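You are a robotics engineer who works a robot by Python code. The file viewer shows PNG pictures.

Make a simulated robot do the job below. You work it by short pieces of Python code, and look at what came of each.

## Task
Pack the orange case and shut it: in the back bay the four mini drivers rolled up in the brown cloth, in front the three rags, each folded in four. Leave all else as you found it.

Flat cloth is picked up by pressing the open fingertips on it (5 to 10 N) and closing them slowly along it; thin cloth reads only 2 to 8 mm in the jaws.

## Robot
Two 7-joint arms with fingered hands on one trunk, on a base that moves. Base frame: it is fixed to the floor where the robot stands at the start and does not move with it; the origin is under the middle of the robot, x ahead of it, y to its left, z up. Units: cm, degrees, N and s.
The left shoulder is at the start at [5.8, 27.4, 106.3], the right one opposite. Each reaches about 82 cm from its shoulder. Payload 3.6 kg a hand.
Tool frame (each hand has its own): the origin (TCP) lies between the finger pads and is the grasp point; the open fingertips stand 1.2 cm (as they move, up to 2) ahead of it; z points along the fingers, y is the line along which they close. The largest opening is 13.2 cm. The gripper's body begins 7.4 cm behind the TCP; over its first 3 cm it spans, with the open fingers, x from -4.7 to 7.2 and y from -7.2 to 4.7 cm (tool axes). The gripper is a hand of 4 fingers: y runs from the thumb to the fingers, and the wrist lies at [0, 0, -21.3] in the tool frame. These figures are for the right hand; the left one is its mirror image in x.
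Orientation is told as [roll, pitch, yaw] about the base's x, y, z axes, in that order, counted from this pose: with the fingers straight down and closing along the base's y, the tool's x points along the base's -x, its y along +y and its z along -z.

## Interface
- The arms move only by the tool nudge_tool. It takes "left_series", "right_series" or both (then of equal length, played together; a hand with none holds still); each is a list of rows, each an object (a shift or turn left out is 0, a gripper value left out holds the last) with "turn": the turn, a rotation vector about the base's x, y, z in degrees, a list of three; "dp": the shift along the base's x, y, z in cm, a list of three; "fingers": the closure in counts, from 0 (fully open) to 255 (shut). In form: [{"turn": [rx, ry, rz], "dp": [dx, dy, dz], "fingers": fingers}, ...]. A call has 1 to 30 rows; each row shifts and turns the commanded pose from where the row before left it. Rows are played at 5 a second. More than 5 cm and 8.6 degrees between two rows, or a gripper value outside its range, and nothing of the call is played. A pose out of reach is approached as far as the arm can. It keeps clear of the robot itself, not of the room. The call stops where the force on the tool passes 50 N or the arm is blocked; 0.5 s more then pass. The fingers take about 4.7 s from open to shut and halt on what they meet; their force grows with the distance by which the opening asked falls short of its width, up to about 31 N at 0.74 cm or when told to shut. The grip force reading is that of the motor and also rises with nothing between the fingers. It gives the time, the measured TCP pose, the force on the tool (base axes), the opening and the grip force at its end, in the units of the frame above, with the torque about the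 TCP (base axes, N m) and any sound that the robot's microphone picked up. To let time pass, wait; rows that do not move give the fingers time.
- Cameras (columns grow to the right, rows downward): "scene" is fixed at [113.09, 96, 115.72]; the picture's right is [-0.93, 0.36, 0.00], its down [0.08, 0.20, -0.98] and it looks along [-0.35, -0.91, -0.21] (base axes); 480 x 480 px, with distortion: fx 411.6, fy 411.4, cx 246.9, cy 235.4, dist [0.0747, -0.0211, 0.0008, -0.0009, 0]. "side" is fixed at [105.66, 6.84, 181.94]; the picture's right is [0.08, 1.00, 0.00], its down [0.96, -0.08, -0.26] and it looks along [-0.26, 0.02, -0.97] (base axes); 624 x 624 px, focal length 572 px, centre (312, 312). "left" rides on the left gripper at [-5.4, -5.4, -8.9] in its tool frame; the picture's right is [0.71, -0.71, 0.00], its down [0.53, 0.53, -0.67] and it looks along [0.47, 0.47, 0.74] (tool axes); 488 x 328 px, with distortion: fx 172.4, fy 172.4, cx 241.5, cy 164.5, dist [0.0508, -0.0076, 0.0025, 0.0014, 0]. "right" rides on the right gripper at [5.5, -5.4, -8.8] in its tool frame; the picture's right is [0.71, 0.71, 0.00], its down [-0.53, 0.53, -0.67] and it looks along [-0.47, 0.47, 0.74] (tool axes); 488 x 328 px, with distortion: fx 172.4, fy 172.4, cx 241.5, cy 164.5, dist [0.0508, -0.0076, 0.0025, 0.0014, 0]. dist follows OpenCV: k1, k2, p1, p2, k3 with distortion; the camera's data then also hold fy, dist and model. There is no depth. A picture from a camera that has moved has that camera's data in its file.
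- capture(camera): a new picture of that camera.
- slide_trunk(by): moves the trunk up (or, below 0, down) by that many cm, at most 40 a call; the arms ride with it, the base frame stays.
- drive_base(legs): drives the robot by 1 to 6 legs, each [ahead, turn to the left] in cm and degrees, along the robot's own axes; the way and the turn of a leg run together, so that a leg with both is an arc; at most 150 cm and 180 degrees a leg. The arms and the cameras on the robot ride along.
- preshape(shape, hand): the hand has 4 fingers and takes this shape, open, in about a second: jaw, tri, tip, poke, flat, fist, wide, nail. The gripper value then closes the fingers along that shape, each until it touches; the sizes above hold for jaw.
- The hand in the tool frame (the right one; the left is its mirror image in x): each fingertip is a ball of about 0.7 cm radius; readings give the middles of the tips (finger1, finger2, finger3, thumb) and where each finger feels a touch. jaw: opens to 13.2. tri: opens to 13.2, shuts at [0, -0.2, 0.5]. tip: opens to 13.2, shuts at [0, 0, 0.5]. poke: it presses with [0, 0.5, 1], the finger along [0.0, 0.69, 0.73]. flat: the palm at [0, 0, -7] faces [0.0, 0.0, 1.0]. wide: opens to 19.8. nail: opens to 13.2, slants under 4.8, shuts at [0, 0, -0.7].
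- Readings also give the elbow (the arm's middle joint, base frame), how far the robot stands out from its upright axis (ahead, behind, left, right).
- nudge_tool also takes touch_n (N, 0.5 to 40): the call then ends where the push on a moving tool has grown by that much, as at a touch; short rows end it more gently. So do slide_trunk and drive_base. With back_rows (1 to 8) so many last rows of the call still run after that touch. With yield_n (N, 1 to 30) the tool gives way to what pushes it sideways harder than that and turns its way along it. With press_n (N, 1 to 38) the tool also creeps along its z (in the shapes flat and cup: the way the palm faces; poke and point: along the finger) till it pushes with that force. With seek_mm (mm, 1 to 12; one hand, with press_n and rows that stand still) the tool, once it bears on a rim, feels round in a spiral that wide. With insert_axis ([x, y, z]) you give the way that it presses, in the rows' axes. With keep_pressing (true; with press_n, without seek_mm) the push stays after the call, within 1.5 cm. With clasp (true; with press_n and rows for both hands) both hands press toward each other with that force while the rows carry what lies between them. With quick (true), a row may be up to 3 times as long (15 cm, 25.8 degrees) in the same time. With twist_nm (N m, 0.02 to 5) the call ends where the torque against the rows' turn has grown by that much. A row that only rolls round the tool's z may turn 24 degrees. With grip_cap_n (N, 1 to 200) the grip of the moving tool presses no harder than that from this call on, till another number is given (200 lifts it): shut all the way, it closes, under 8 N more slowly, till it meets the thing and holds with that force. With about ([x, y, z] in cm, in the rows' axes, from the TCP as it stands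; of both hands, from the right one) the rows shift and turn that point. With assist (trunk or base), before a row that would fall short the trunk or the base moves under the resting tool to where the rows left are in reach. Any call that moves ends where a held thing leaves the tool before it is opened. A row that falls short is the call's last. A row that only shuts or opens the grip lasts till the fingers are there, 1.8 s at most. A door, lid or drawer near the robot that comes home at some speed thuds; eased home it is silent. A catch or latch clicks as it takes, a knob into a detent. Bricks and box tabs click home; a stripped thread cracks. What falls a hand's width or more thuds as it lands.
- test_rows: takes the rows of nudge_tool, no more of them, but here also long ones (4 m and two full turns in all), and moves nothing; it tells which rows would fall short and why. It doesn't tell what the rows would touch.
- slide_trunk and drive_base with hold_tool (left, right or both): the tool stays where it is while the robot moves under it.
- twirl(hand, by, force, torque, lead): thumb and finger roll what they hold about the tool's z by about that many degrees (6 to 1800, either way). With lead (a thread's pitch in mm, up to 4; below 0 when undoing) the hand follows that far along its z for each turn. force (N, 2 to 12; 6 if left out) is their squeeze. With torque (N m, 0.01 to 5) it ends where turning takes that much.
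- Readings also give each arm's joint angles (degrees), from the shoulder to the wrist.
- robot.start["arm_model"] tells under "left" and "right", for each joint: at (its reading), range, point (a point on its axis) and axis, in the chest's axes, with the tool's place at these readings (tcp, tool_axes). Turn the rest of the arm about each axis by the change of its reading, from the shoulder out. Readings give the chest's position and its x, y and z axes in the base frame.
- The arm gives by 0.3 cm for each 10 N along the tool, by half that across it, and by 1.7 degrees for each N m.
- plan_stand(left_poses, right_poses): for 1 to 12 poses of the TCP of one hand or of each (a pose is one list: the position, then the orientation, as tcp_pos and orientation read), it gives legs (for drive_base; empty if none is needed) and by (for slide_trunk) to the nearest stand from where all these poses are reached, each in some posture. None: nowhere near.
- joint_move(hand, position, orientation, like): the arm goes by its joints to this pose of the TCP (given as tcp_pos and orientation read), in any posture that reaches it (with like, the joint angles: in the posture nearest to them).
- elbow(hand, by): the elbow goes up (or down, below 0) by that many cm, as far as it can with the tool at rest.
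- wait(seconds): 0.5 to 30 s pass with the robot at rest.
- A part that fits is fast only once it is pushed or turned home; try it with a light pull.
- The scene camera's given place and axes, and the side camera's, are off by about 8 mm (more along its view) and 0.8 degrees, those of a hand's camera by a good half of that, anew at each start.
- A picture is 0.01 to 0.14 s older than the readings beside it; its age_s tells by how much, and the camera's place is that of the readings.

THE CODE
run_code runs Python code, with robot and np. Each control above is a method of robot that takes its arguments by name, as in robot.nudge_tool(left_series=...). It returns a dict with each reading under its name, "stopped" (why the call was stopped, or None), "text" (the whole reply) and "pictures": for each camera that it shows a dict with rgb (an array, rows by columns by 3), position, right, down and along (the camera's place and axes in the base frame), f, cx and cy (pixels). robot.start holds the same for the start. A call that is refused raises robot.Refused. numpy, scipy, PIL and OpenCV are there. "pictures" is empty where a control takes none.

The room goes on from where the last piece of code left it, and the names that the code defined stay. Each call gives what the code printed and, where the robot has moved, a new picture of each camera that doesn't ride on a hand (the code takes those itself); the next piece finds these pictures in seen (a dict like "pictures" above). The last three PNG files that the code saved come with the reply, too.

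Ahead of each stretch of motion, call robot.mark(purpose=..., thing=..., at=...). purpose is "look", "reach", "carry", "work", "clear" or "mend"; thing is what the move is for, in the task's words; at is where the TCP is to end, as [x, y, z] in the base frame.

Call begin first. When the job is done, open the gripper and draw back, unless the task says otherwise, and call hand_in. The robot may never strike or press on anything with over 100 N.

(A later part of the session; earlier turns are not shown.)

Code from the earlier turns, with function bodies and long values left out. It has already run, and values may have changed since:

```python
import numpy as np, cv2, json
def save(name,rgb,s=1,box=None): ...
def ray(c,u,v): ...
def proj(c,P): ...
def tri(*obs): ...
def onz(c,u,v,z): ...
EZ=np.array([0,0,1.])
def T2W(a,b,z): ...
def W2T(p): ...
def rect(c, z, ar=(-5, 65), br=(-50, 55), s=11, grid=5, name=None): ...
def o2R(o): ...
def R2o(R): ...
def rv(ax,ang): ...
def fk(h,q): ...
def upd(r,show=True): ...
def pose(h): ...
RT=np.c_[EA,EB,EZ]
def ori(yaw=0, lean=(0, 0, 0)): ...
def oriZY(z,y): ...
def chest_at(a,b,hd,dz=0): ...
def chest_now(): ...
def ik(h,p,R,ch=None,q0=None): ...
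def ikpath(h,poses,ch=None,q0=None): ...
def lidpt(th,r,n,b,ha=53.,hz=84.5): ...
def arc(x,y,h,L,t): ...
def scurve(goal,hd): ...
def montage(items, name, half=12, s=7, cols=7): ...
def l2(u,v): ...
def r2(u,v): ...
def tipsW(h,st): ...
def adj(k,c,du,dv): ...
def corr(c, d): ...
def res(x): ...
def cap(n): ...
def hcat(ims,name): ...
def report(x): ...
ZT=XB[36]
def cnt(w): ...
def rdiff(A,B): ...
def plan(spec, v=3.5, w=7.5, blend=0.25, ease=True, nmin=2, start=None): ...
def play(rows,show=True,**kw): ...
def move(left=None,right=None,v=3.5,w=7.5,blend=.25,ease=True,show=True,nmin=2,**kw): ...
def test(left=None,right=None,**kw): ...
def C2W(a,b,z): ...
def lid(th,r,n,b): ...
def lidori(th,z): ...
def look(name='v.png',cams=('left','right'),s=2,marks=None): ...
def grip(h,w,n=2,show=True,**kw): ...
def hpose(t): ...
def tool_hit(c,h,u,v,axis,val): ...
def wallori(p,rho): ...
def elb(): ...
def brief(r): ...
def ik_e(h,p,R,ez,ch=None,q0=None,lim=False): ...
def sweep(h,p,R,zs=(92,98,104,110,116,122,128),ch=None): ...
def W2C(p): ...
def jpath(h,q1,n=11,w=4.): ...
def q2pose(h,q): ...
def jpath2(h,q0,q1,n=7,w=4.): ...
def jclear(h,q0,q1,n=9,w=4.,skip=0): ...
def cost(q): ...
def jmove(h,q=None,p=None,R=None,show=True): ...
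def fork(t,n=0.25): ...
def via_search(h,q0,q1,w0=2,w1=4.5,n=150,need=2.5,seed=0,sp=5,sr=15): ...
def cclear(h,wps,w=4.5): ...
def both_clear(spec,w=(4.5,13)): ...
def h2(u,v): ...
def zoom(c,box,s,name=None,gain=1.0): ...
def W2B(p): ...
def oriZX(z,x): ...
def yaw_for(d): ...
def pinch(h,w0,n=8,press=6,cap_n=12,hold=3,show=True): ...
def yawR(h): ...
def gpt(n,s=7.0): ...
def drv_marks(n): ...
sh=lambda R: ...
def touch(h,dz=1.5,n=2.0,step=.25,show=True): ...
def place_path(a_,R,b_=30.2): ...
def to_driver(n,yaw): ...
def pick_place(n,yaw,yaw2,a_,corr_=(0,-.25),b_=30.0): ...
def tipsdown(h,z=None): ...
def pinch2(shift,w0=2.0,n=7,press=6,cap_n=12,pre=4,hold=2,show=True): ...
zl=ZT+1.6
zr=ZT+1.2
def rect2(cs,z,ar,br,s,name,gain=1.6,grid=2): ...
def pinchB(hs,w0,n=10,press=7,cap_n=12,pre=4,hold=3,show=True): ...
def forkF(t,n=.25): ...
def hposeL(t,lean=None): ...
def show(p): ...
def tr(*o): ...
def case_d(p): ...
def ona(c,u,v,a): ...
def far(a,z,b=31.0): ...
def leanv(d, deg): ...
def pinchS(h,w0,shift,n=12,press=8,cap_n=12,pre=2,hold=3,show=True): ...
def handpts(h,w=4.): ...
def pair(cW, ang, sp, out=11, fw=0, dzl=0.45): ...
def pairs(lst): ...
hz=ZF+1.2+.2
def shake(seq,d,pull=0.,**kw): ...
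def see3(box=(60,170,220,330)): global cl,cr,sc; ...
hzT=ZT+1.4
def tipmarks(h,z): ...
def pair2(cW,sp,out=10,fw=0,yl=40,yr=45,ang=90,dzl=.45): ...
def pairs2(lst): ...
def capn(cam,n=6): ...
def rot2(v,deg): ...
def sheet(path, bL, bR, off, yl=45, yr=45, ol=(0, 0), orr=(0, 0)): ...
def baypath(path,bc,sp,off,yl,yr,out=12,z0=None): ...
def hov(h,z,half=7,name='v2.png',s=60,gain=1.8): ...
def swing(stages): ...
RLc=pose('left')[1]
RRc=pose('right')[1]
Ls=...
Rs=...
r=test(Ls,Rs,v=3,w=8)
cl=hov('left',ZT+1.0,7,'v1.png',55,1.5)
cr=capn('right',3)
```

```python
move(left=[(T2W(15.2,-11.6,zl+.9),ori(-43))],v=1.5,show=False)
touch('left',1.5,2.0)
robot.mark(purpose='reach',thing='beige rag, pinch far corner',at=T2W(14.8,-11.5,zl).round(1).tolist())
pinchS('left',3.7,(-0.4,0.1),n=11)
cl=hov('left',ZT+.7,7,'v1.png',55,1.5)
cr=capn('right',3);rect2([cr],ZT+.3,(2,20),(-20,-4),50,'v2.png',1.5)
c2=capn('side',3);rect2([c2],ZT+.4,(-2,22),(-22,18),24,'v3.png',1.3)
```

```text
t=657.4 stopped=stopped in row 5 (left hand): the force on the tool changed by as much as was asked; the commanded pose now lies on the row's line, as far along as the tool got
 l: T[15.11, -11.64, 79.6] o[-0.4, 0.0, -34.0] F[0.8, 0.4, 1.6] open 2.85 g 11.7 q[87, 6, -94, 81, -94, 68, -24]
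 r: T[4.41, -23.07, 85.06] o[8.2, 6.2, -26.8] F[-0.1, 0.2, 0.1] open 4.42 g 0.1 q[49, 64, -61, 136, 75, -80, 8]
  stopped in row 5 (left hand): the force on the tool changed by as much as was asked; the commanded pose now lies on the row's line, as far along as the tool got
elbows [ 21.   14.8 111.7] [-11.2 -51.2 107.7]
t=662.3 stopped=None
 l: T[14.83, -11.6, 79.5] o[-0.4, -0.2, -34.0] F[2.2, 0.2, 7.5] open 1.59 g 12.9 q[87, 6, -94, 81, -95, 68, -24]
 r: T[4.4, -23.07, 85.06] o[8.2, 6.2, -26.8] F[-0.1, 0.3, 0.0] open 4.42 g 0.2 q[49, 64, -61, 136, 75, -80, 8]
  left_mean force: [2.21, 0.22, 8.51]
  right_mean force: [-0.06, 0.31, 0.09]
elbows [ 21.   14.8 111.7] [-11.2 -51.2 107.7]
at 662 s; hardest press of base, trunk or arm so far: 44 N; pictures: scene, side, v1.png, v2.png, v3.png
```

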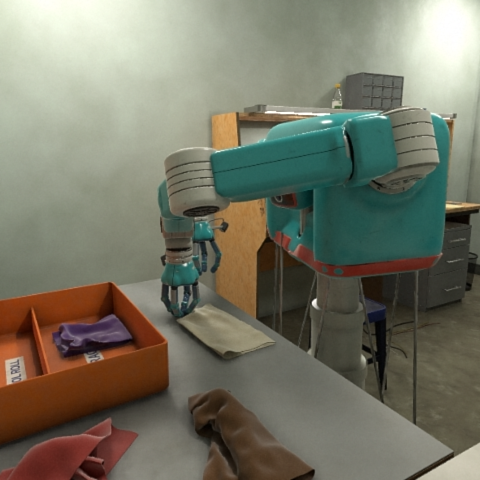

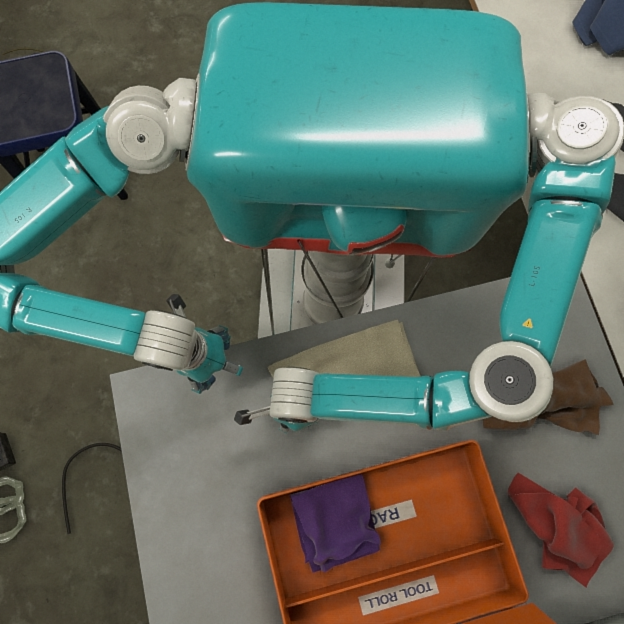

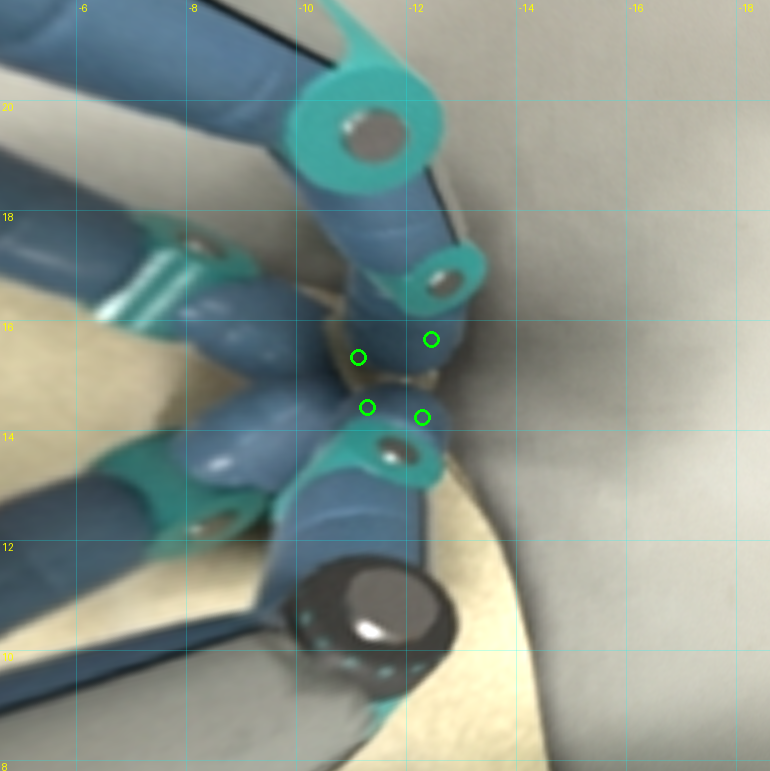

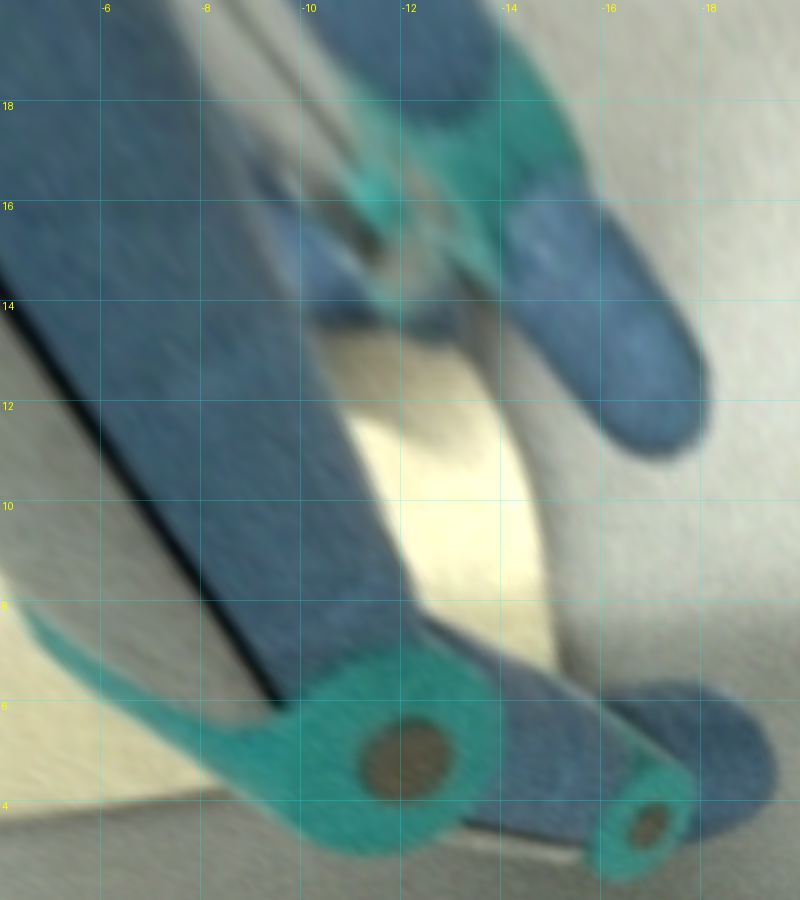

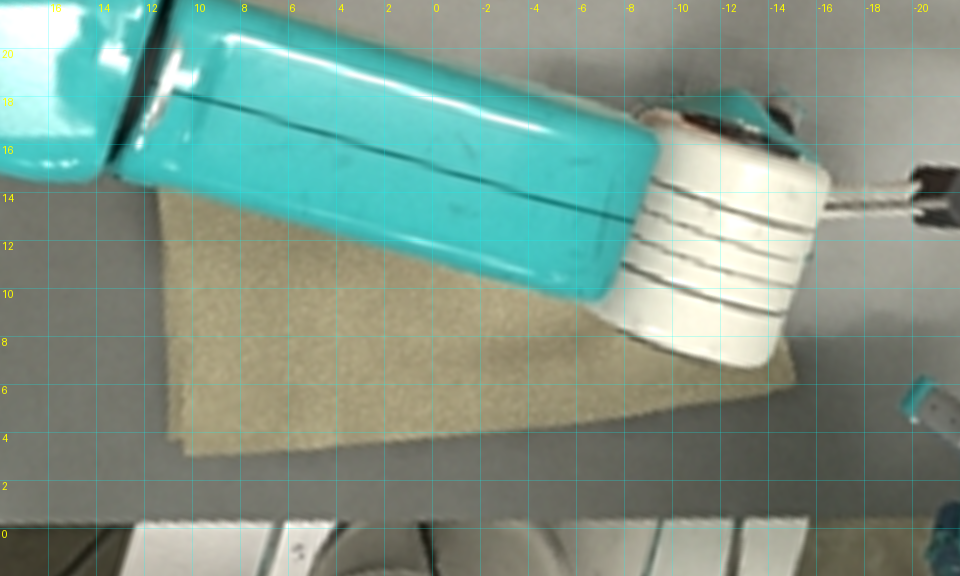

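```python
pl=pose('left')[0]
RLe=ori(-43,leanv((1,.7),25))
Ls=[(pl+EZ*.35,ori(-43,leanv((1,.7),12))),(pl+EZ*.5,RLe)]
Rs=[(T2W(6,-17,zr+5),ori(-35,leanv((0,-1),5))),(T2W(7.5,-12.8,zr+2.6),ori(-35),4.6)]
r=test(Ls,Rs,v=2.5,w=6);both_clear({'left':Ls,'right':Rs},(1.6,4.6))
both_clear({'left':Ls+[(None,None)],'right':Rs+[(T2W(7.8,-12.5,zr),ori(-35))]},(1.6,4.6))
both_clear({'left':Ls+[(None,None)],'right':Rs+[(T2W(8.4,-11.6,zr),ori(-35))]},(1.6,1.6))
```

```text
7 rows: every row is in reach
left fingertips at the last pose, as now bent (base frame): [[96.3, 4.6, 79.4], [95.7, 5.9, 79.3], [95.0, 5.7, 79.8], [94.8, 4.6, 79.8]]
right fingertips at the last pose, as now bent (base frame): [[85.7, 4.3, 81.0], [89.7, 5.7, 81.1], [91.1, 1.7, 81.1], [87.2, 0.4, 81.0]]
min hands, caseL, caseR, tableL, tableR [ 1.4  5.1 15.6  0.4  2.6]
min hands, caseL, caseR, tableL, tableR [ 1.4  5.1 15.2  0.4  0. ]
min hands, caseL, caseR, tableL, tableR [ 0.6  5.1 14.6  0.3  0. ]
at 662 s; hardest press of base, trunk or arm so far: 44 N; pictures: scene, side
```

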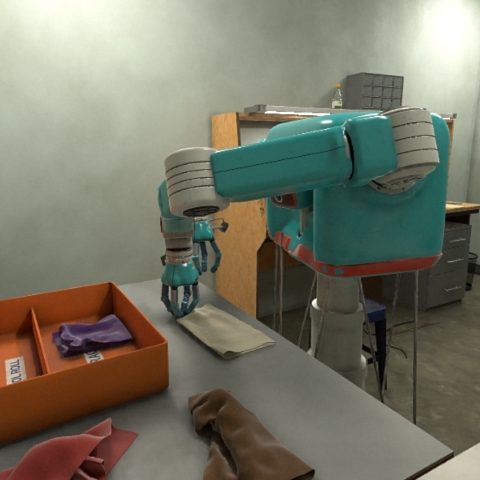

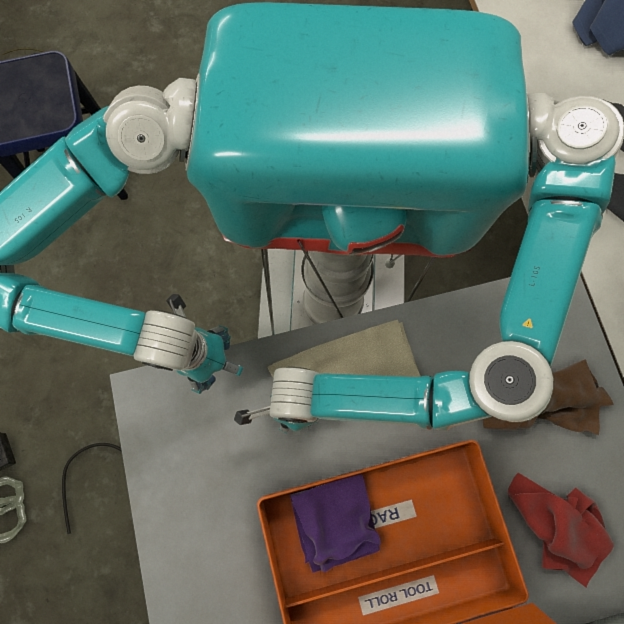

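```python
RLe=ori(-43,leanv((1,.5),30))
Ls=[(pl+EZ*.4,ori(-43,leanv((1,.5),18))),(pl+EZ*.6,RLe)]
both_clear({'left':Ls+[(None,None)],'right':Rs+[(T2W(8.4,-11.6,zr),ori(-35))]},(1.6,1.6))
both_clear({'left':Ls,'right':Rs},(1.6,4.6));r=test(Ls,Rs,v=2.5,w=6)
if 'every row is in reach' in r['text']:
    robot.mark(purpose='reach',thing='beige rag, near corner of the right end',at=T2W(7.8,-12.5,zr).round(1).tolist())
    move(Ls,Rs,v=2.5,w=6)
    cr=hov('right',ZT+.3,6,'v1.png',70,1.5);zoom(cr,(150,30,340,210),5,'v2.png',1.5)
    cl=capn('left',3);rect2([cl],ZT+.7,(2,20),(-20,-4),50,'v3.png',1.5)
```

```text
min hands, caseL, caseR, tableL, tableR [ 1.4  4.1 14.6  0.4 -0. ]
min hands, caseL, caseR, tableL, tableR [ 1.7  4.1 15.6  0.4  2.6]
7 rows: every row is in reach
left fingertips at the last pose, as now bent (base frame): [[96.2, 4.6, 79.4], [95.6, 5.9, 79.3], [95.0, 5.7, 79.9], [94.8, 4.6, 80.0]]
right fingertips at the last pose, as now bent (base frame): [[85.7, 4.3, 81.0], [89.7, 5.7, 81.1], [91.1, 1.7, 81.1], [87.1, 0.4, 81.0]]
t=664.2 stopped=None
 l: T[14.7, -11.52, 79.78] o[-28.4, 9.9, -36.6] F[0.7, 0.5, 1.6] open 1.4 g 12.0 q[73, 15, -82, 75, -77, 64, -51]
 r: T[7.49, -12.79, 81.67] o[0.0, -0.1, -26.0] F[0.1, 0.3, 0.1] open 4.42 g 0.0 q[58, 35, -73, 125, 63, -95, 26]
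elbows [ 22.4  21.1 106. ] [  0.2 -40.7 102.2]
at 664 s; hardest press of base, trunk or arm so far: 44 N; pictures: scene, side, v1.png, v2.png, v3.png
```

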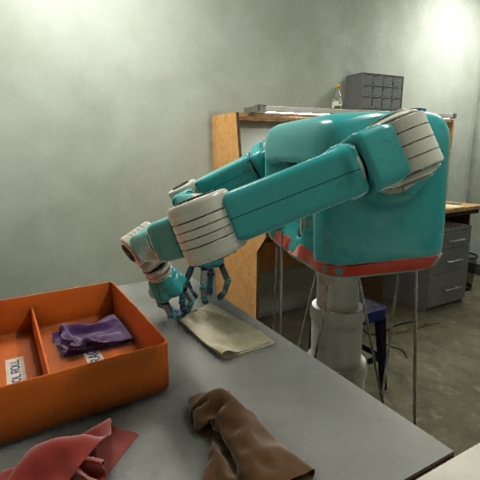

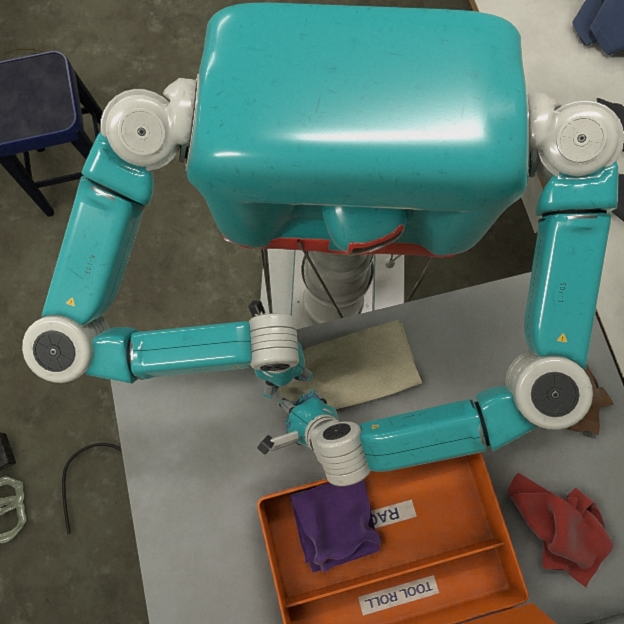

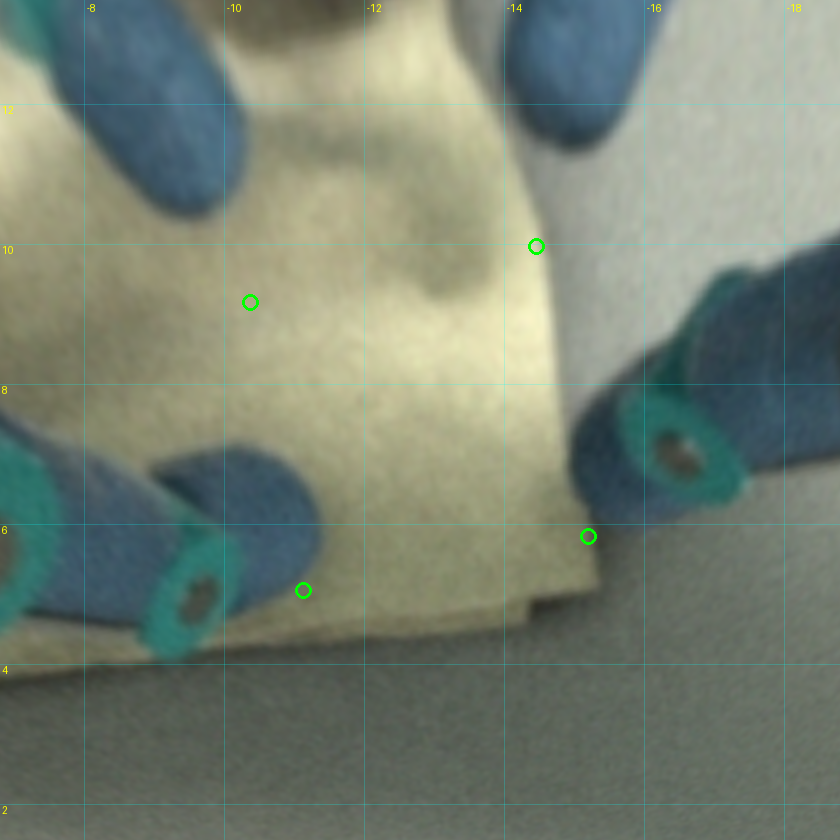

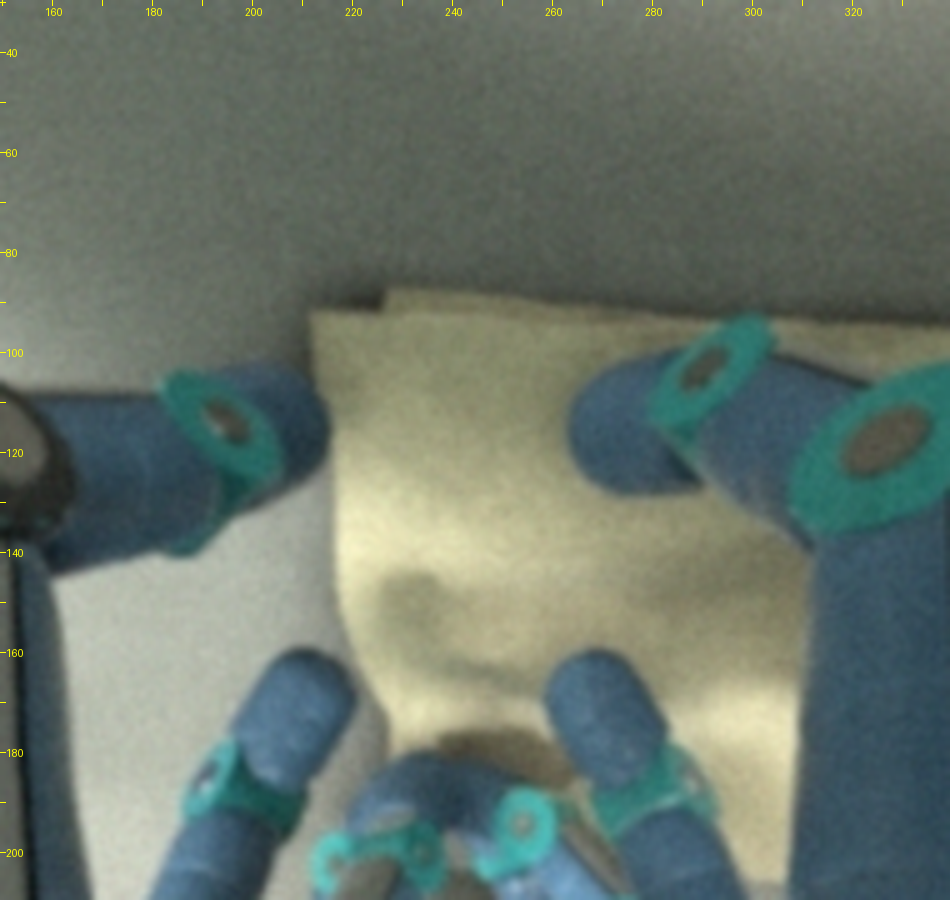

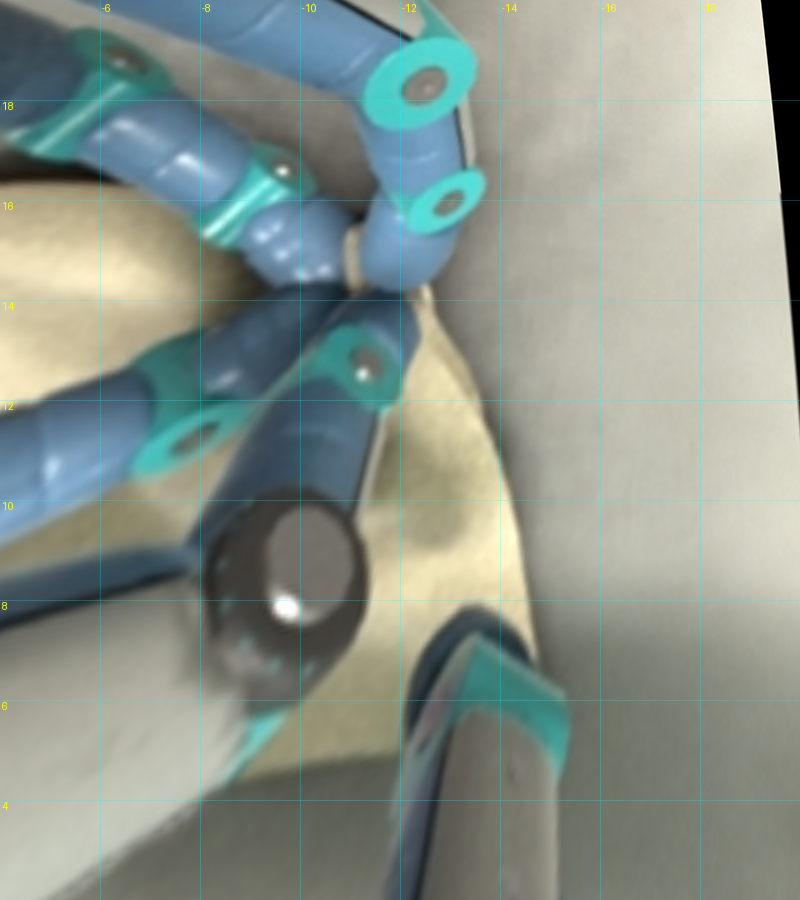

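```python
move(right=[(T2W(6.5,-12.0,zr+1.0),ori(-39))],v=1.5,show=False)
cr=hov('right',ZT+.15,5,'v1.png',80,1.6)
```

```text
at 665 s; hardest press of base, trunk or arm so far: 44 N; pictures: scene, side, v1.png
```

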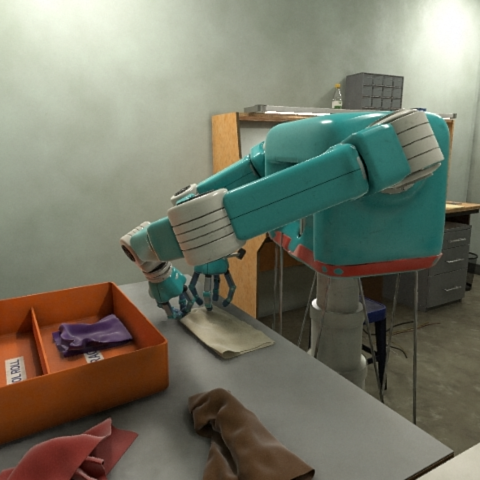

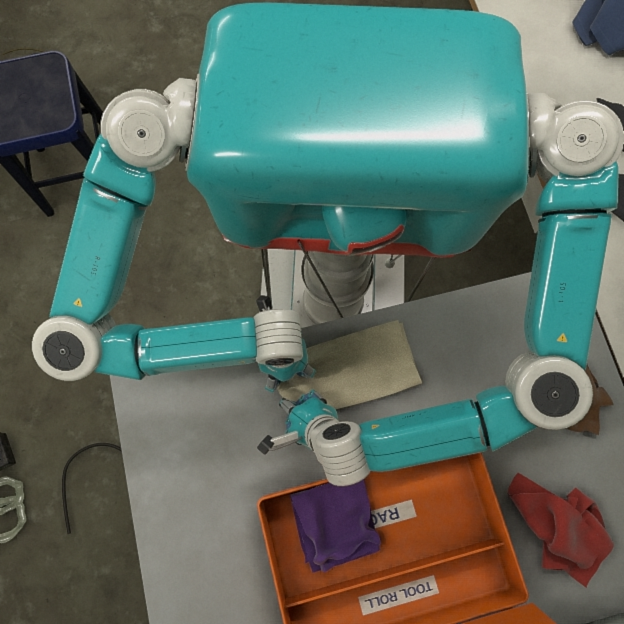

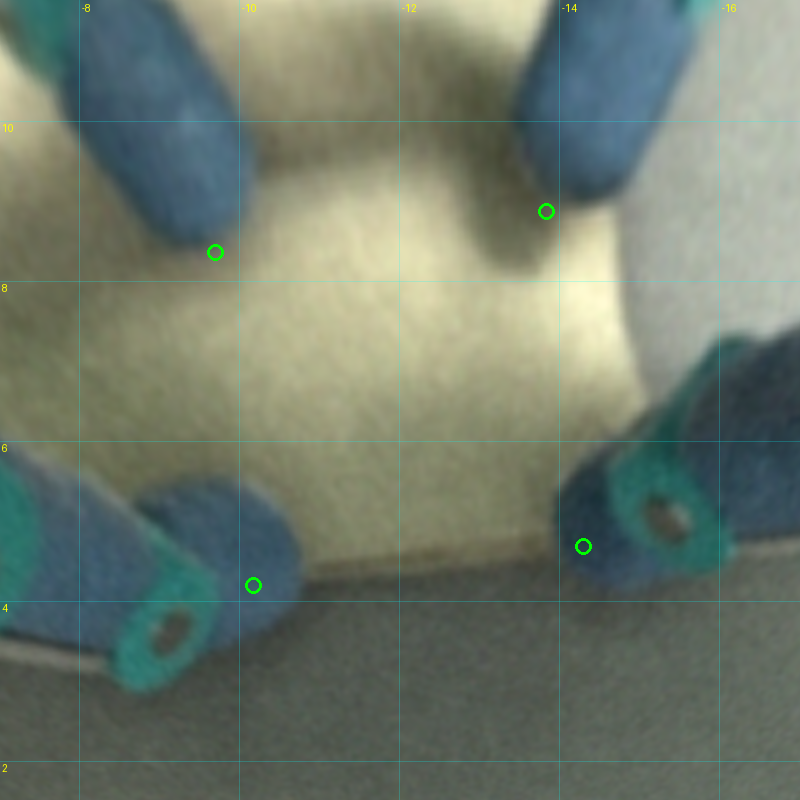

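```python
d=RT@np.array([.12,.15,0])
upd(robot.nudge_tool(right_series=[{'dp':(d-EZ*.25).tolist()}]+[{'dp':[0,0,-.25]}]*5,touch_n=2.0))
robot.mark(purpose='reach',thing='beige rag, pinch near corner',at=T2W(7.5,-11.7,zr).round(1).tolist())
pinchS('right',4.5,(0.9,0.15),n=13)
cr=capn('right',3);zoom(cr,(130,60,360,240),4,'v1.png',1.6)
cl=capn('left',3);rect2([cl],ZT+.7,(2,20),(-20,-4),50,'v2.png',1.5)
```

```text
t=666.9 stopped=stopped in row 6 (right hand): the force on the tool changed by as much as was asked; the commanded pose now lies on the row's line, as far along as the tool got
 l: T[14.7, -11.51, 79.78] o[-28.3, 9.9, -36.6] F[0.7, 0.5, 1.6] open 1.38 g 12.1 q[73, 15, -82, 75, -77, 64, -51]
 r: T[6.63, -11.84, 79.14] o[-0.1, 0.0, -29.9] F[0.4, 0.1, 1.5] open 4.44 g 0.1 q[55, 33, -75, 123, 58, -94, 30]
  stopped in row 6 (right hand): the force on the tool changed by as much as was asked; the commanded pose now lies on the row's line, as far along as the tool got
elbows [ 22.4  21.1 106. ] [ -0.4 -39.8 100.3]
t=672.6 stopped=None
 l: T[14.67, -11.51, 79.79] o[-28.3, 9.9, -36.6] F[0.7, 0.4, 1.6] open 1.38 g 11.8 q[73, 15, -82, 75, -77, 64, -51]
 r: T[7.5, -11.61, 78.75] o[-0.1, 0.0, -29.9] F[-1.6, -0.8, 9.0] open 1.89 g 11.7 q[55, 32, -75, 121, 59, -93, 29]
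  left_mean force: [0.58, 0.52, 1.53]
  right_mean force: [-1.24, -0.64, 8.09]
elbows [ 22.4  21.1 106. ] [-1.000e-01 -3.950e+01  1.003e+02]
at 673 s; hardest press of base, trunk or arm so far: 44 N; pictures: scene, side, v1.png, v2.png
```

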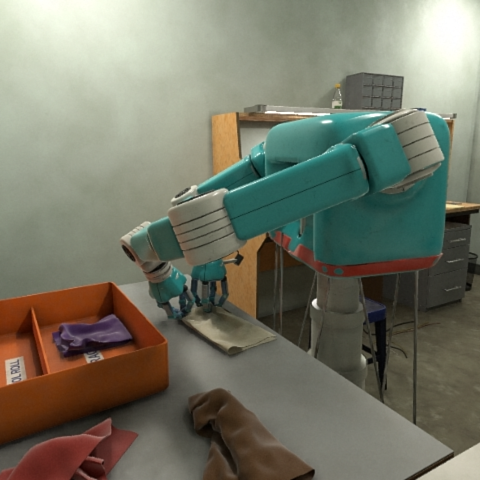

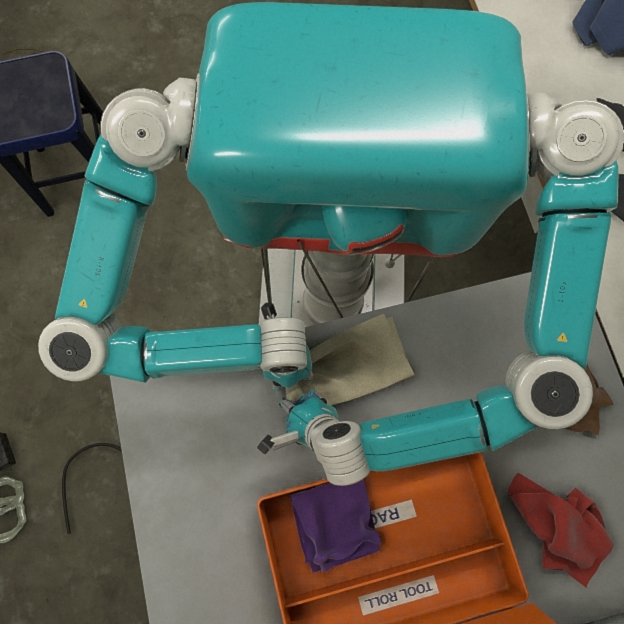

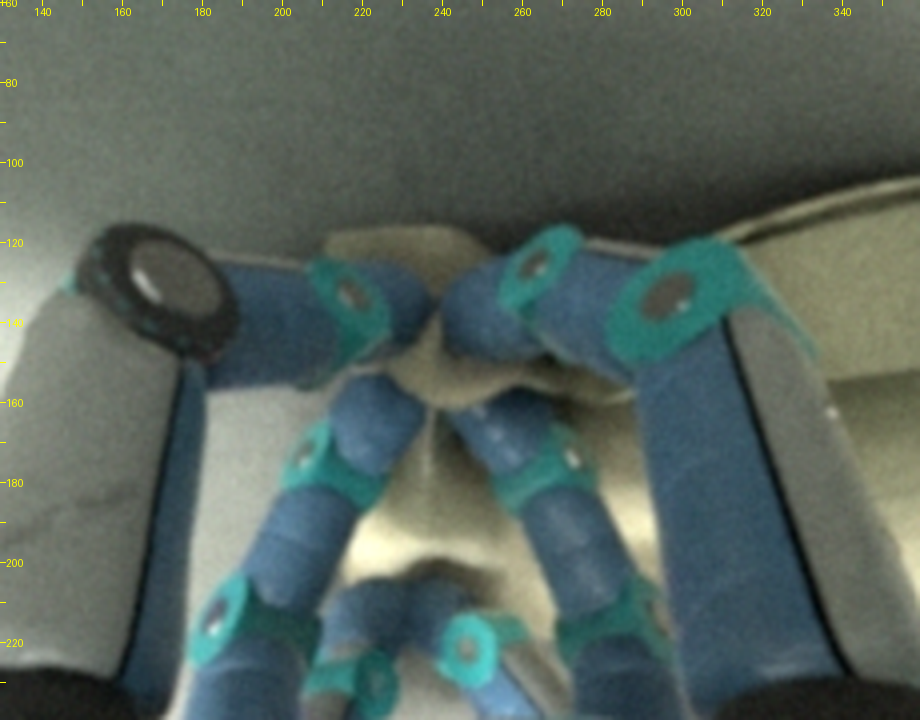

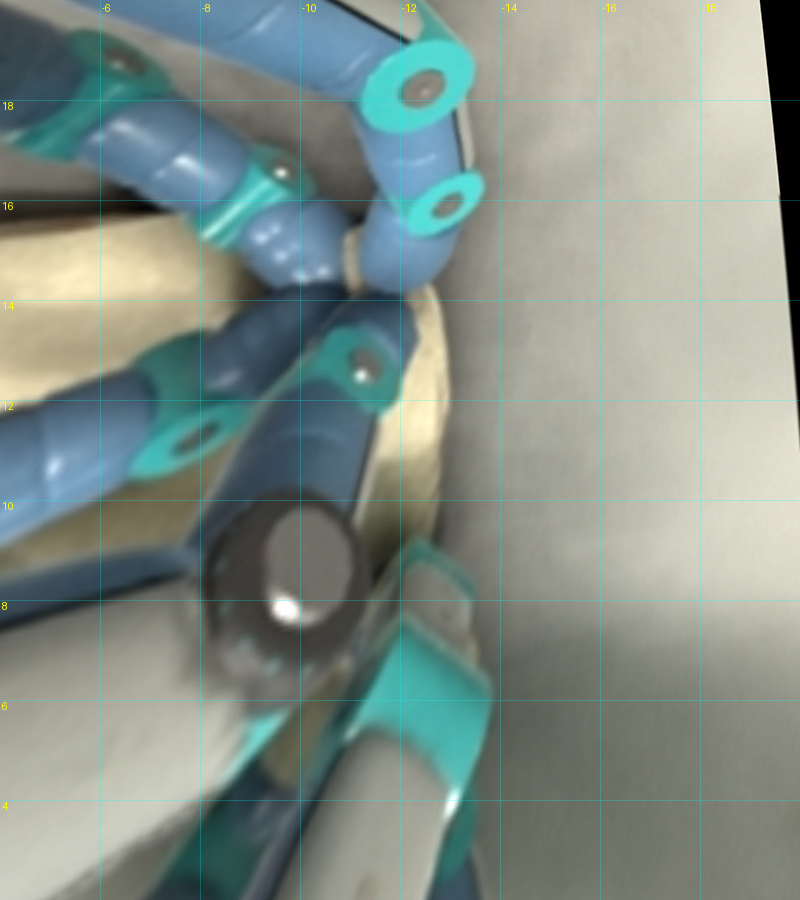

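```python
SP=7.2;YL=40;YR=44
Ls,Rs=pairs2([(T2W(11.1,-11.3,hzT+1.2),SP,14,0,YL+4,YR+4,1),(T2W(11.0,-10.6,hzT+4.5),SP,13,0,YL+2,YR+2,4)])
r=test(Ls,Rs,v=1.5,w=5);both_clear({'left':Ls,'right':Rs},(1.5,1.9))
if 'every row is in reach' in r['text']:
    robot.mark(purpose='carry',thing='beige rag, lift by its end',at=Ls[-1][0].round(1).tolist())
    move(Ls,Rs,v=1.5,w=5)
    cs=look('v1.png',('left','right'),2);c1=capn('scene',3);zoom(c1,(140,250,300,380),6,'v2.png',1.3)
```

```text
8 rows: every row is in reach
left fingertips at the last pose, as now bent (base frame): [[95.9, 5.9, 83.6], [95.4, 7.1, 83.7], [94.8, 6.8, 84.1], [94.6, 5.9, 83.9]]
right fingertips at the last pose, as now bent (base frame): [[87.3, 5.4, 82.9], [88.6, 5.8, 83.2], [89.0, 4.4, 83.2], [87.6, 4.0, 82.9]]
min hands, caseL, caseR, tableL, tableR [ 1.4  4.4 15.6  0.2 -0.2]
t=674.8 stopped=None
 l: T[14.59, -10.36, 84.0] o[-10.0, 8.9, -36.0] F[0.4, 0.2, 1.0] open 1.38 g 12.4 q[86, 13, -87, 82, -81, 72, -35]
 r: T[7.52, -10.86, 83.31] o[9.1, -9.5, -31.3] F[0.5, 0.6, -0.4] open 1.84 g 12.4 q[57, 33, -75, 134, 48, -98, 38]
elbows [ 22.7  17.7 112.3] [  0.2 -39.8 101.2]
at 675 s; hardest press of base, trunk or arm so far: 44 N; pictures: scene, side, v1.png, v2.png
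```

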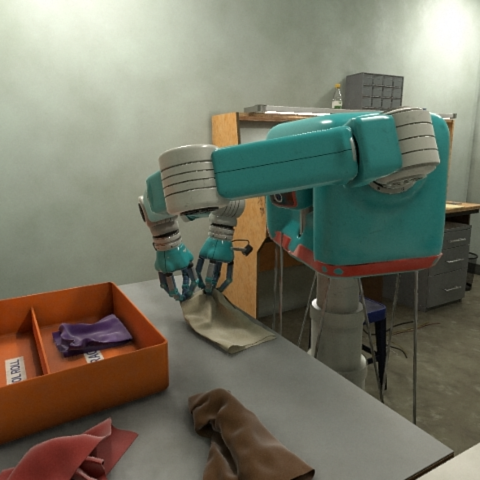

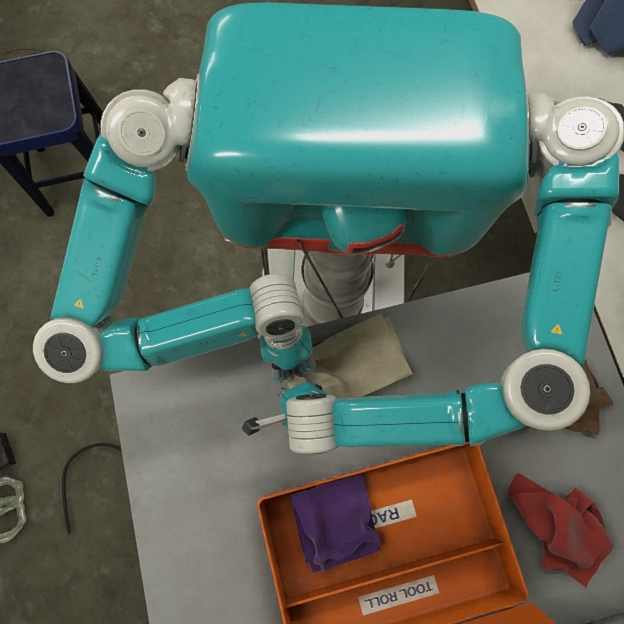

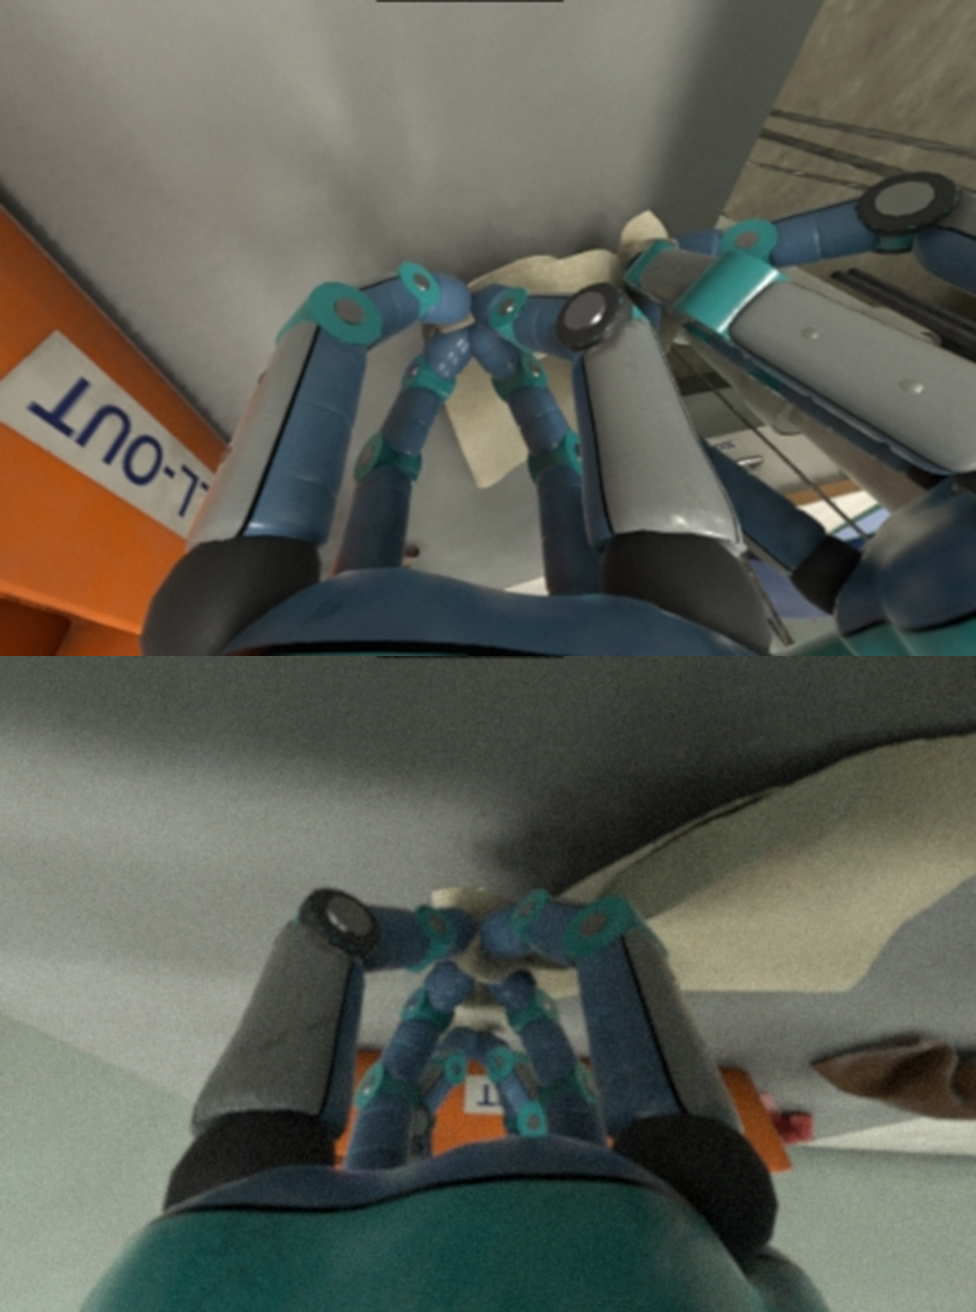

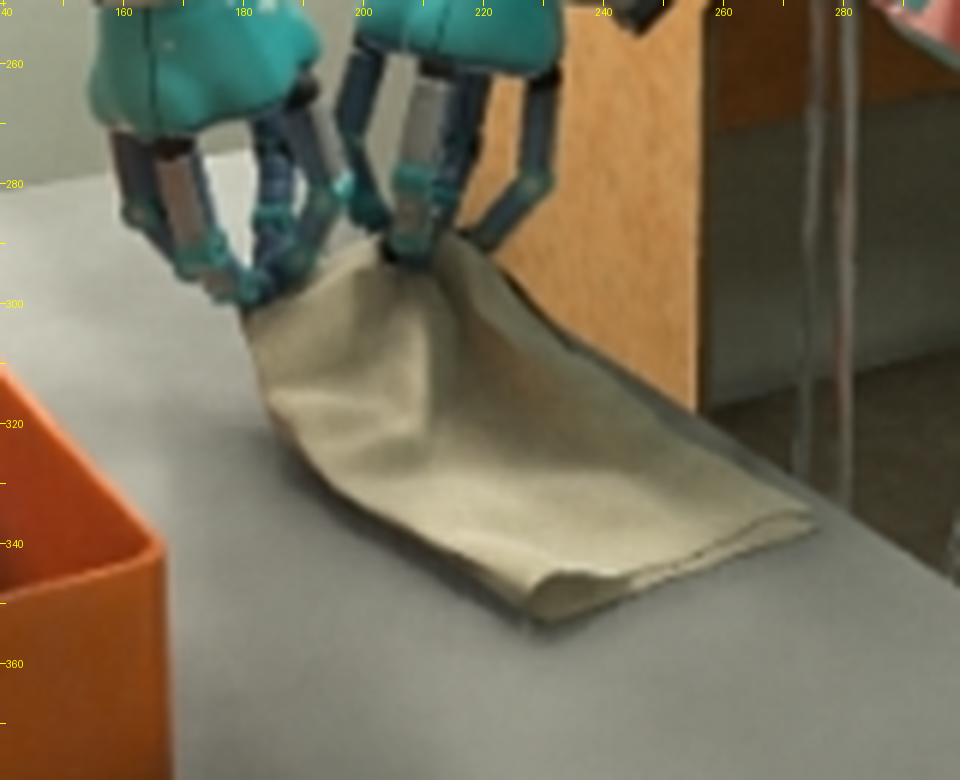

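```python
BC=8.7;YL=37;YR=42
Ls,Rs=pairs2([(T2W(11.5,-6.5,hzT+12),SP,12,0,YL+2,YR+2,12),(T2W(13.5,-1,hzT+23),SP,12,0,YL,YR,28),(T2W(20.5,3,hzT+30.5),SP,12,4,YL,YR,58),(C2W(5,BC,hz+33),SP,12,10,YL,YR,88),(C2W(13.5,BC,hz+29),SP,12,16,YL,YR,91),(C2W(14.5,BC,hz+25.5),SP,12,22,YL,YR,91)])
r=test(Ls,Rs,v=3,w=7);both_clear({'left':Ls,'right':Rs},(1.5,1.9))
Lb,Rb=baypath([(17.5,22.5,90,30),(17.7,19.1,90,30),(13,18.2,97,20),(8,15.2,108,10),(3.8,11,105,2),(5,7.6,85,2),(6.8,5,45,4),(8.3,2.6,15,6),(9.8,1.3,0,9)],BC,SP,0,YL,YR)
ikpath('left',Ls+Lb);ikpath('right',Rs+Rb)
both_clear({'left':Ls+Lb,'right':Rs+Rb},(1.5,1.9))
```

```text
23 rows: right hand would fall short: row 20, 21 (row 20: the arm would meet the robot's body; short by 2.0 cm and 1.0 degrees; no clear posture reaches the last pose from here; it does with the base 10.0 cm ahead and 0.0 to the left and the trunk moved by -15.0; it does with the tool turned by [12.0, -9.0, 1.0] degrees about the base axes; with assist the robot looks for a place from which the rows are in reach)
left fingertips at the last pose, as now bent (base frame): [[119.5, 31.6, 105.4], [118.3, 31.2, 105.0], [118.4, 30.5, 105.4], [119.3, 30.2, 105.6]]
right fingertips at the last pose, as now bent (base frame): [[119.4, 22.9, 104.4], [119.1, 24.3, 104.7], [120.5, 24.4, 105.2], [120.8, 23.0, 104.9]]
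min hands, caseL, caseR, tableL, tableR [ 1.1  8.3 10.5  5.4  4.7]
l [15.  -5.8 91.5] err 0.0 0.0 [ 91  26 -83  99 -79  74 -24] elbow [ 25.  23. 117.]
l [ 16.7   0.7 102.5] err 0.0 0.0 [ 98  44 -75 111 -68  79 -12] elbow [ 25.  31. 124.]
l [ 22.4   6.1 110. ] err 0.0 0.0 [103  60 -73 114 -65  80   8] elbow [ 22.  39. 129.]
l [ 32.4   9.6 113. ] err 0.0 0.0 [106  65 -77 104 -72  81  24] elbow [ 21.  42. 130.]
l [ 40.7   9.8 109. ] err 0.0 0.0 [102  61 -81  94 -82  75  19] elbow [ 22.  40. 127.]
l [ 41.7   9.8 105.5] err 0.0 0.0 [ 99  62 -84  99 -92  69  25] elbow [ 23.  41. 126.]
l [ 44.7   9.9 102.5] err 0.0 0.0 [  95   61  -86  100 -105   63   30] elbow [ 23.  41. 124.]
l [44.9  9.9 99.1] err 0.0 0.0 [  92   59  -88  100 -109   60   32] elbow [ 24.  40. 123.]
l [40.2  9.8 98.2] err 0.0 0.0 [ 92  60 -86 103 -99  63  30] elbow [ 23.  41. 123.]
l [35.2  9.7 95.2] err 0.0 0.0 [ 89  60 -86 106 -92  64  30] elbow [ 24.  41. 122.]
l [31.   9.6 91. ] err 0.0 0.0 [ 85  59 -87 109 -89  62  31] elbow [ 24.  41. 119.]
l [32.2  9.6 87.6] err 0.0 0.0 [ 82  57 -89 104 -91  59  29] elbow [ 24.  41. 118.]
l [34.   9.7 85. ] err 0.0 0.0 [ 80  54 -90 100 -95  57  28] elbow [ 24.  40. 116.]
l [35.5  9.7 82.6] err 0.0 0.0 [ 78  52 -91  97 -98  54  27] elbow [ 25.  39. 115.]
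l [37.   9.7 81.3] err 0.0 0.0 [  77   51  -92   94 -102   52   28] elbow [ 25.  39. 114.]
r [ 8.  -7.2 91. ] err 0.0 0.0 [  66   27  -66  133   63 -104   39] elbow [  5. -36. 105.]
r [ 10.3  -2.7 102. ] err 0.0 0.0 [  80   20  -52  124   81 -108   27] elbow [  9. -32. 112.]
r [ 1.860e+01 -1.000e-01  1.095e+02] err 0.0 0.0 [  91   17  -47  100   85 -106  -19] elbow [ 10. -29. 118.]
r [ 32.2   2.4 112.5] err 0.0 0.0 [103   7 -49  55  82 -97 -78] elbow [ 10. -21. 122.]
r [ 40.9   2.6 108.5] err 0.3 0.8 [ 111   -8  -55   11   85  -81 -107] elbow [  8. -12. 123.]
r [ 41.9   2.6 105. ] err 0.0 0.0 [102  -1 -59  32  79 -75 -96] elbow [ 10. -17. 120.]
r [ 44.9   2.7 102. ] err 0.0 0.0 [ 99  -3 -63  32  74 -64 -94] elbow [ 10. -17. 118.]
r [45.1  2.7 98.6] err 0.0 0.0 [ 96  -4 -64  31  73 -61 -94] elbow [ 10. -16. 116.]
r [40.4  2.6 97.7] err 0.0 0.0 [ 94   0 -64  42  76 -71 -90] elbow [ 10. -19. 116.]
r [35.4  2.5 94.7] err 0.0 0.0 [ 90   3 -64  51  80 -78 -86] elbow [ 10. -21. 114.]
r [31.2  2.4 90.5] err 0.0 0.0 [ 85   4 -66  56  82 -81 -83] elbow [ 10. -22. 111.]
r [32.4  2.4 87.1] err 0.0 0.0 [ 83   0 -67  47  82 -78 -89] elbow [  9. -20. 110.]
r [34.2  2.5 84.5] err 0.0 0.0 [ 82  -5 -68  37  81 -73 -95] elbow [  9. -18. 109.]
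r [35.7  2.5 82.1] err 0.0 0.0 [  83  -11  -67   23   81  -69 -103] elbow [  8. -15. 109.]
r [37.2  2.5 80.8] err 0.2 0.6 [  84  -16  -69   11   84  -63 -109] elbow [  7. -12. 109.]
min hands, caseL, caseR, tableL, tableR [1.1 0.5 0.9 1.9 1.4]
at 675 s; hardest press of base, trunk or arm so far: 44 N; pictures: scene, side
```

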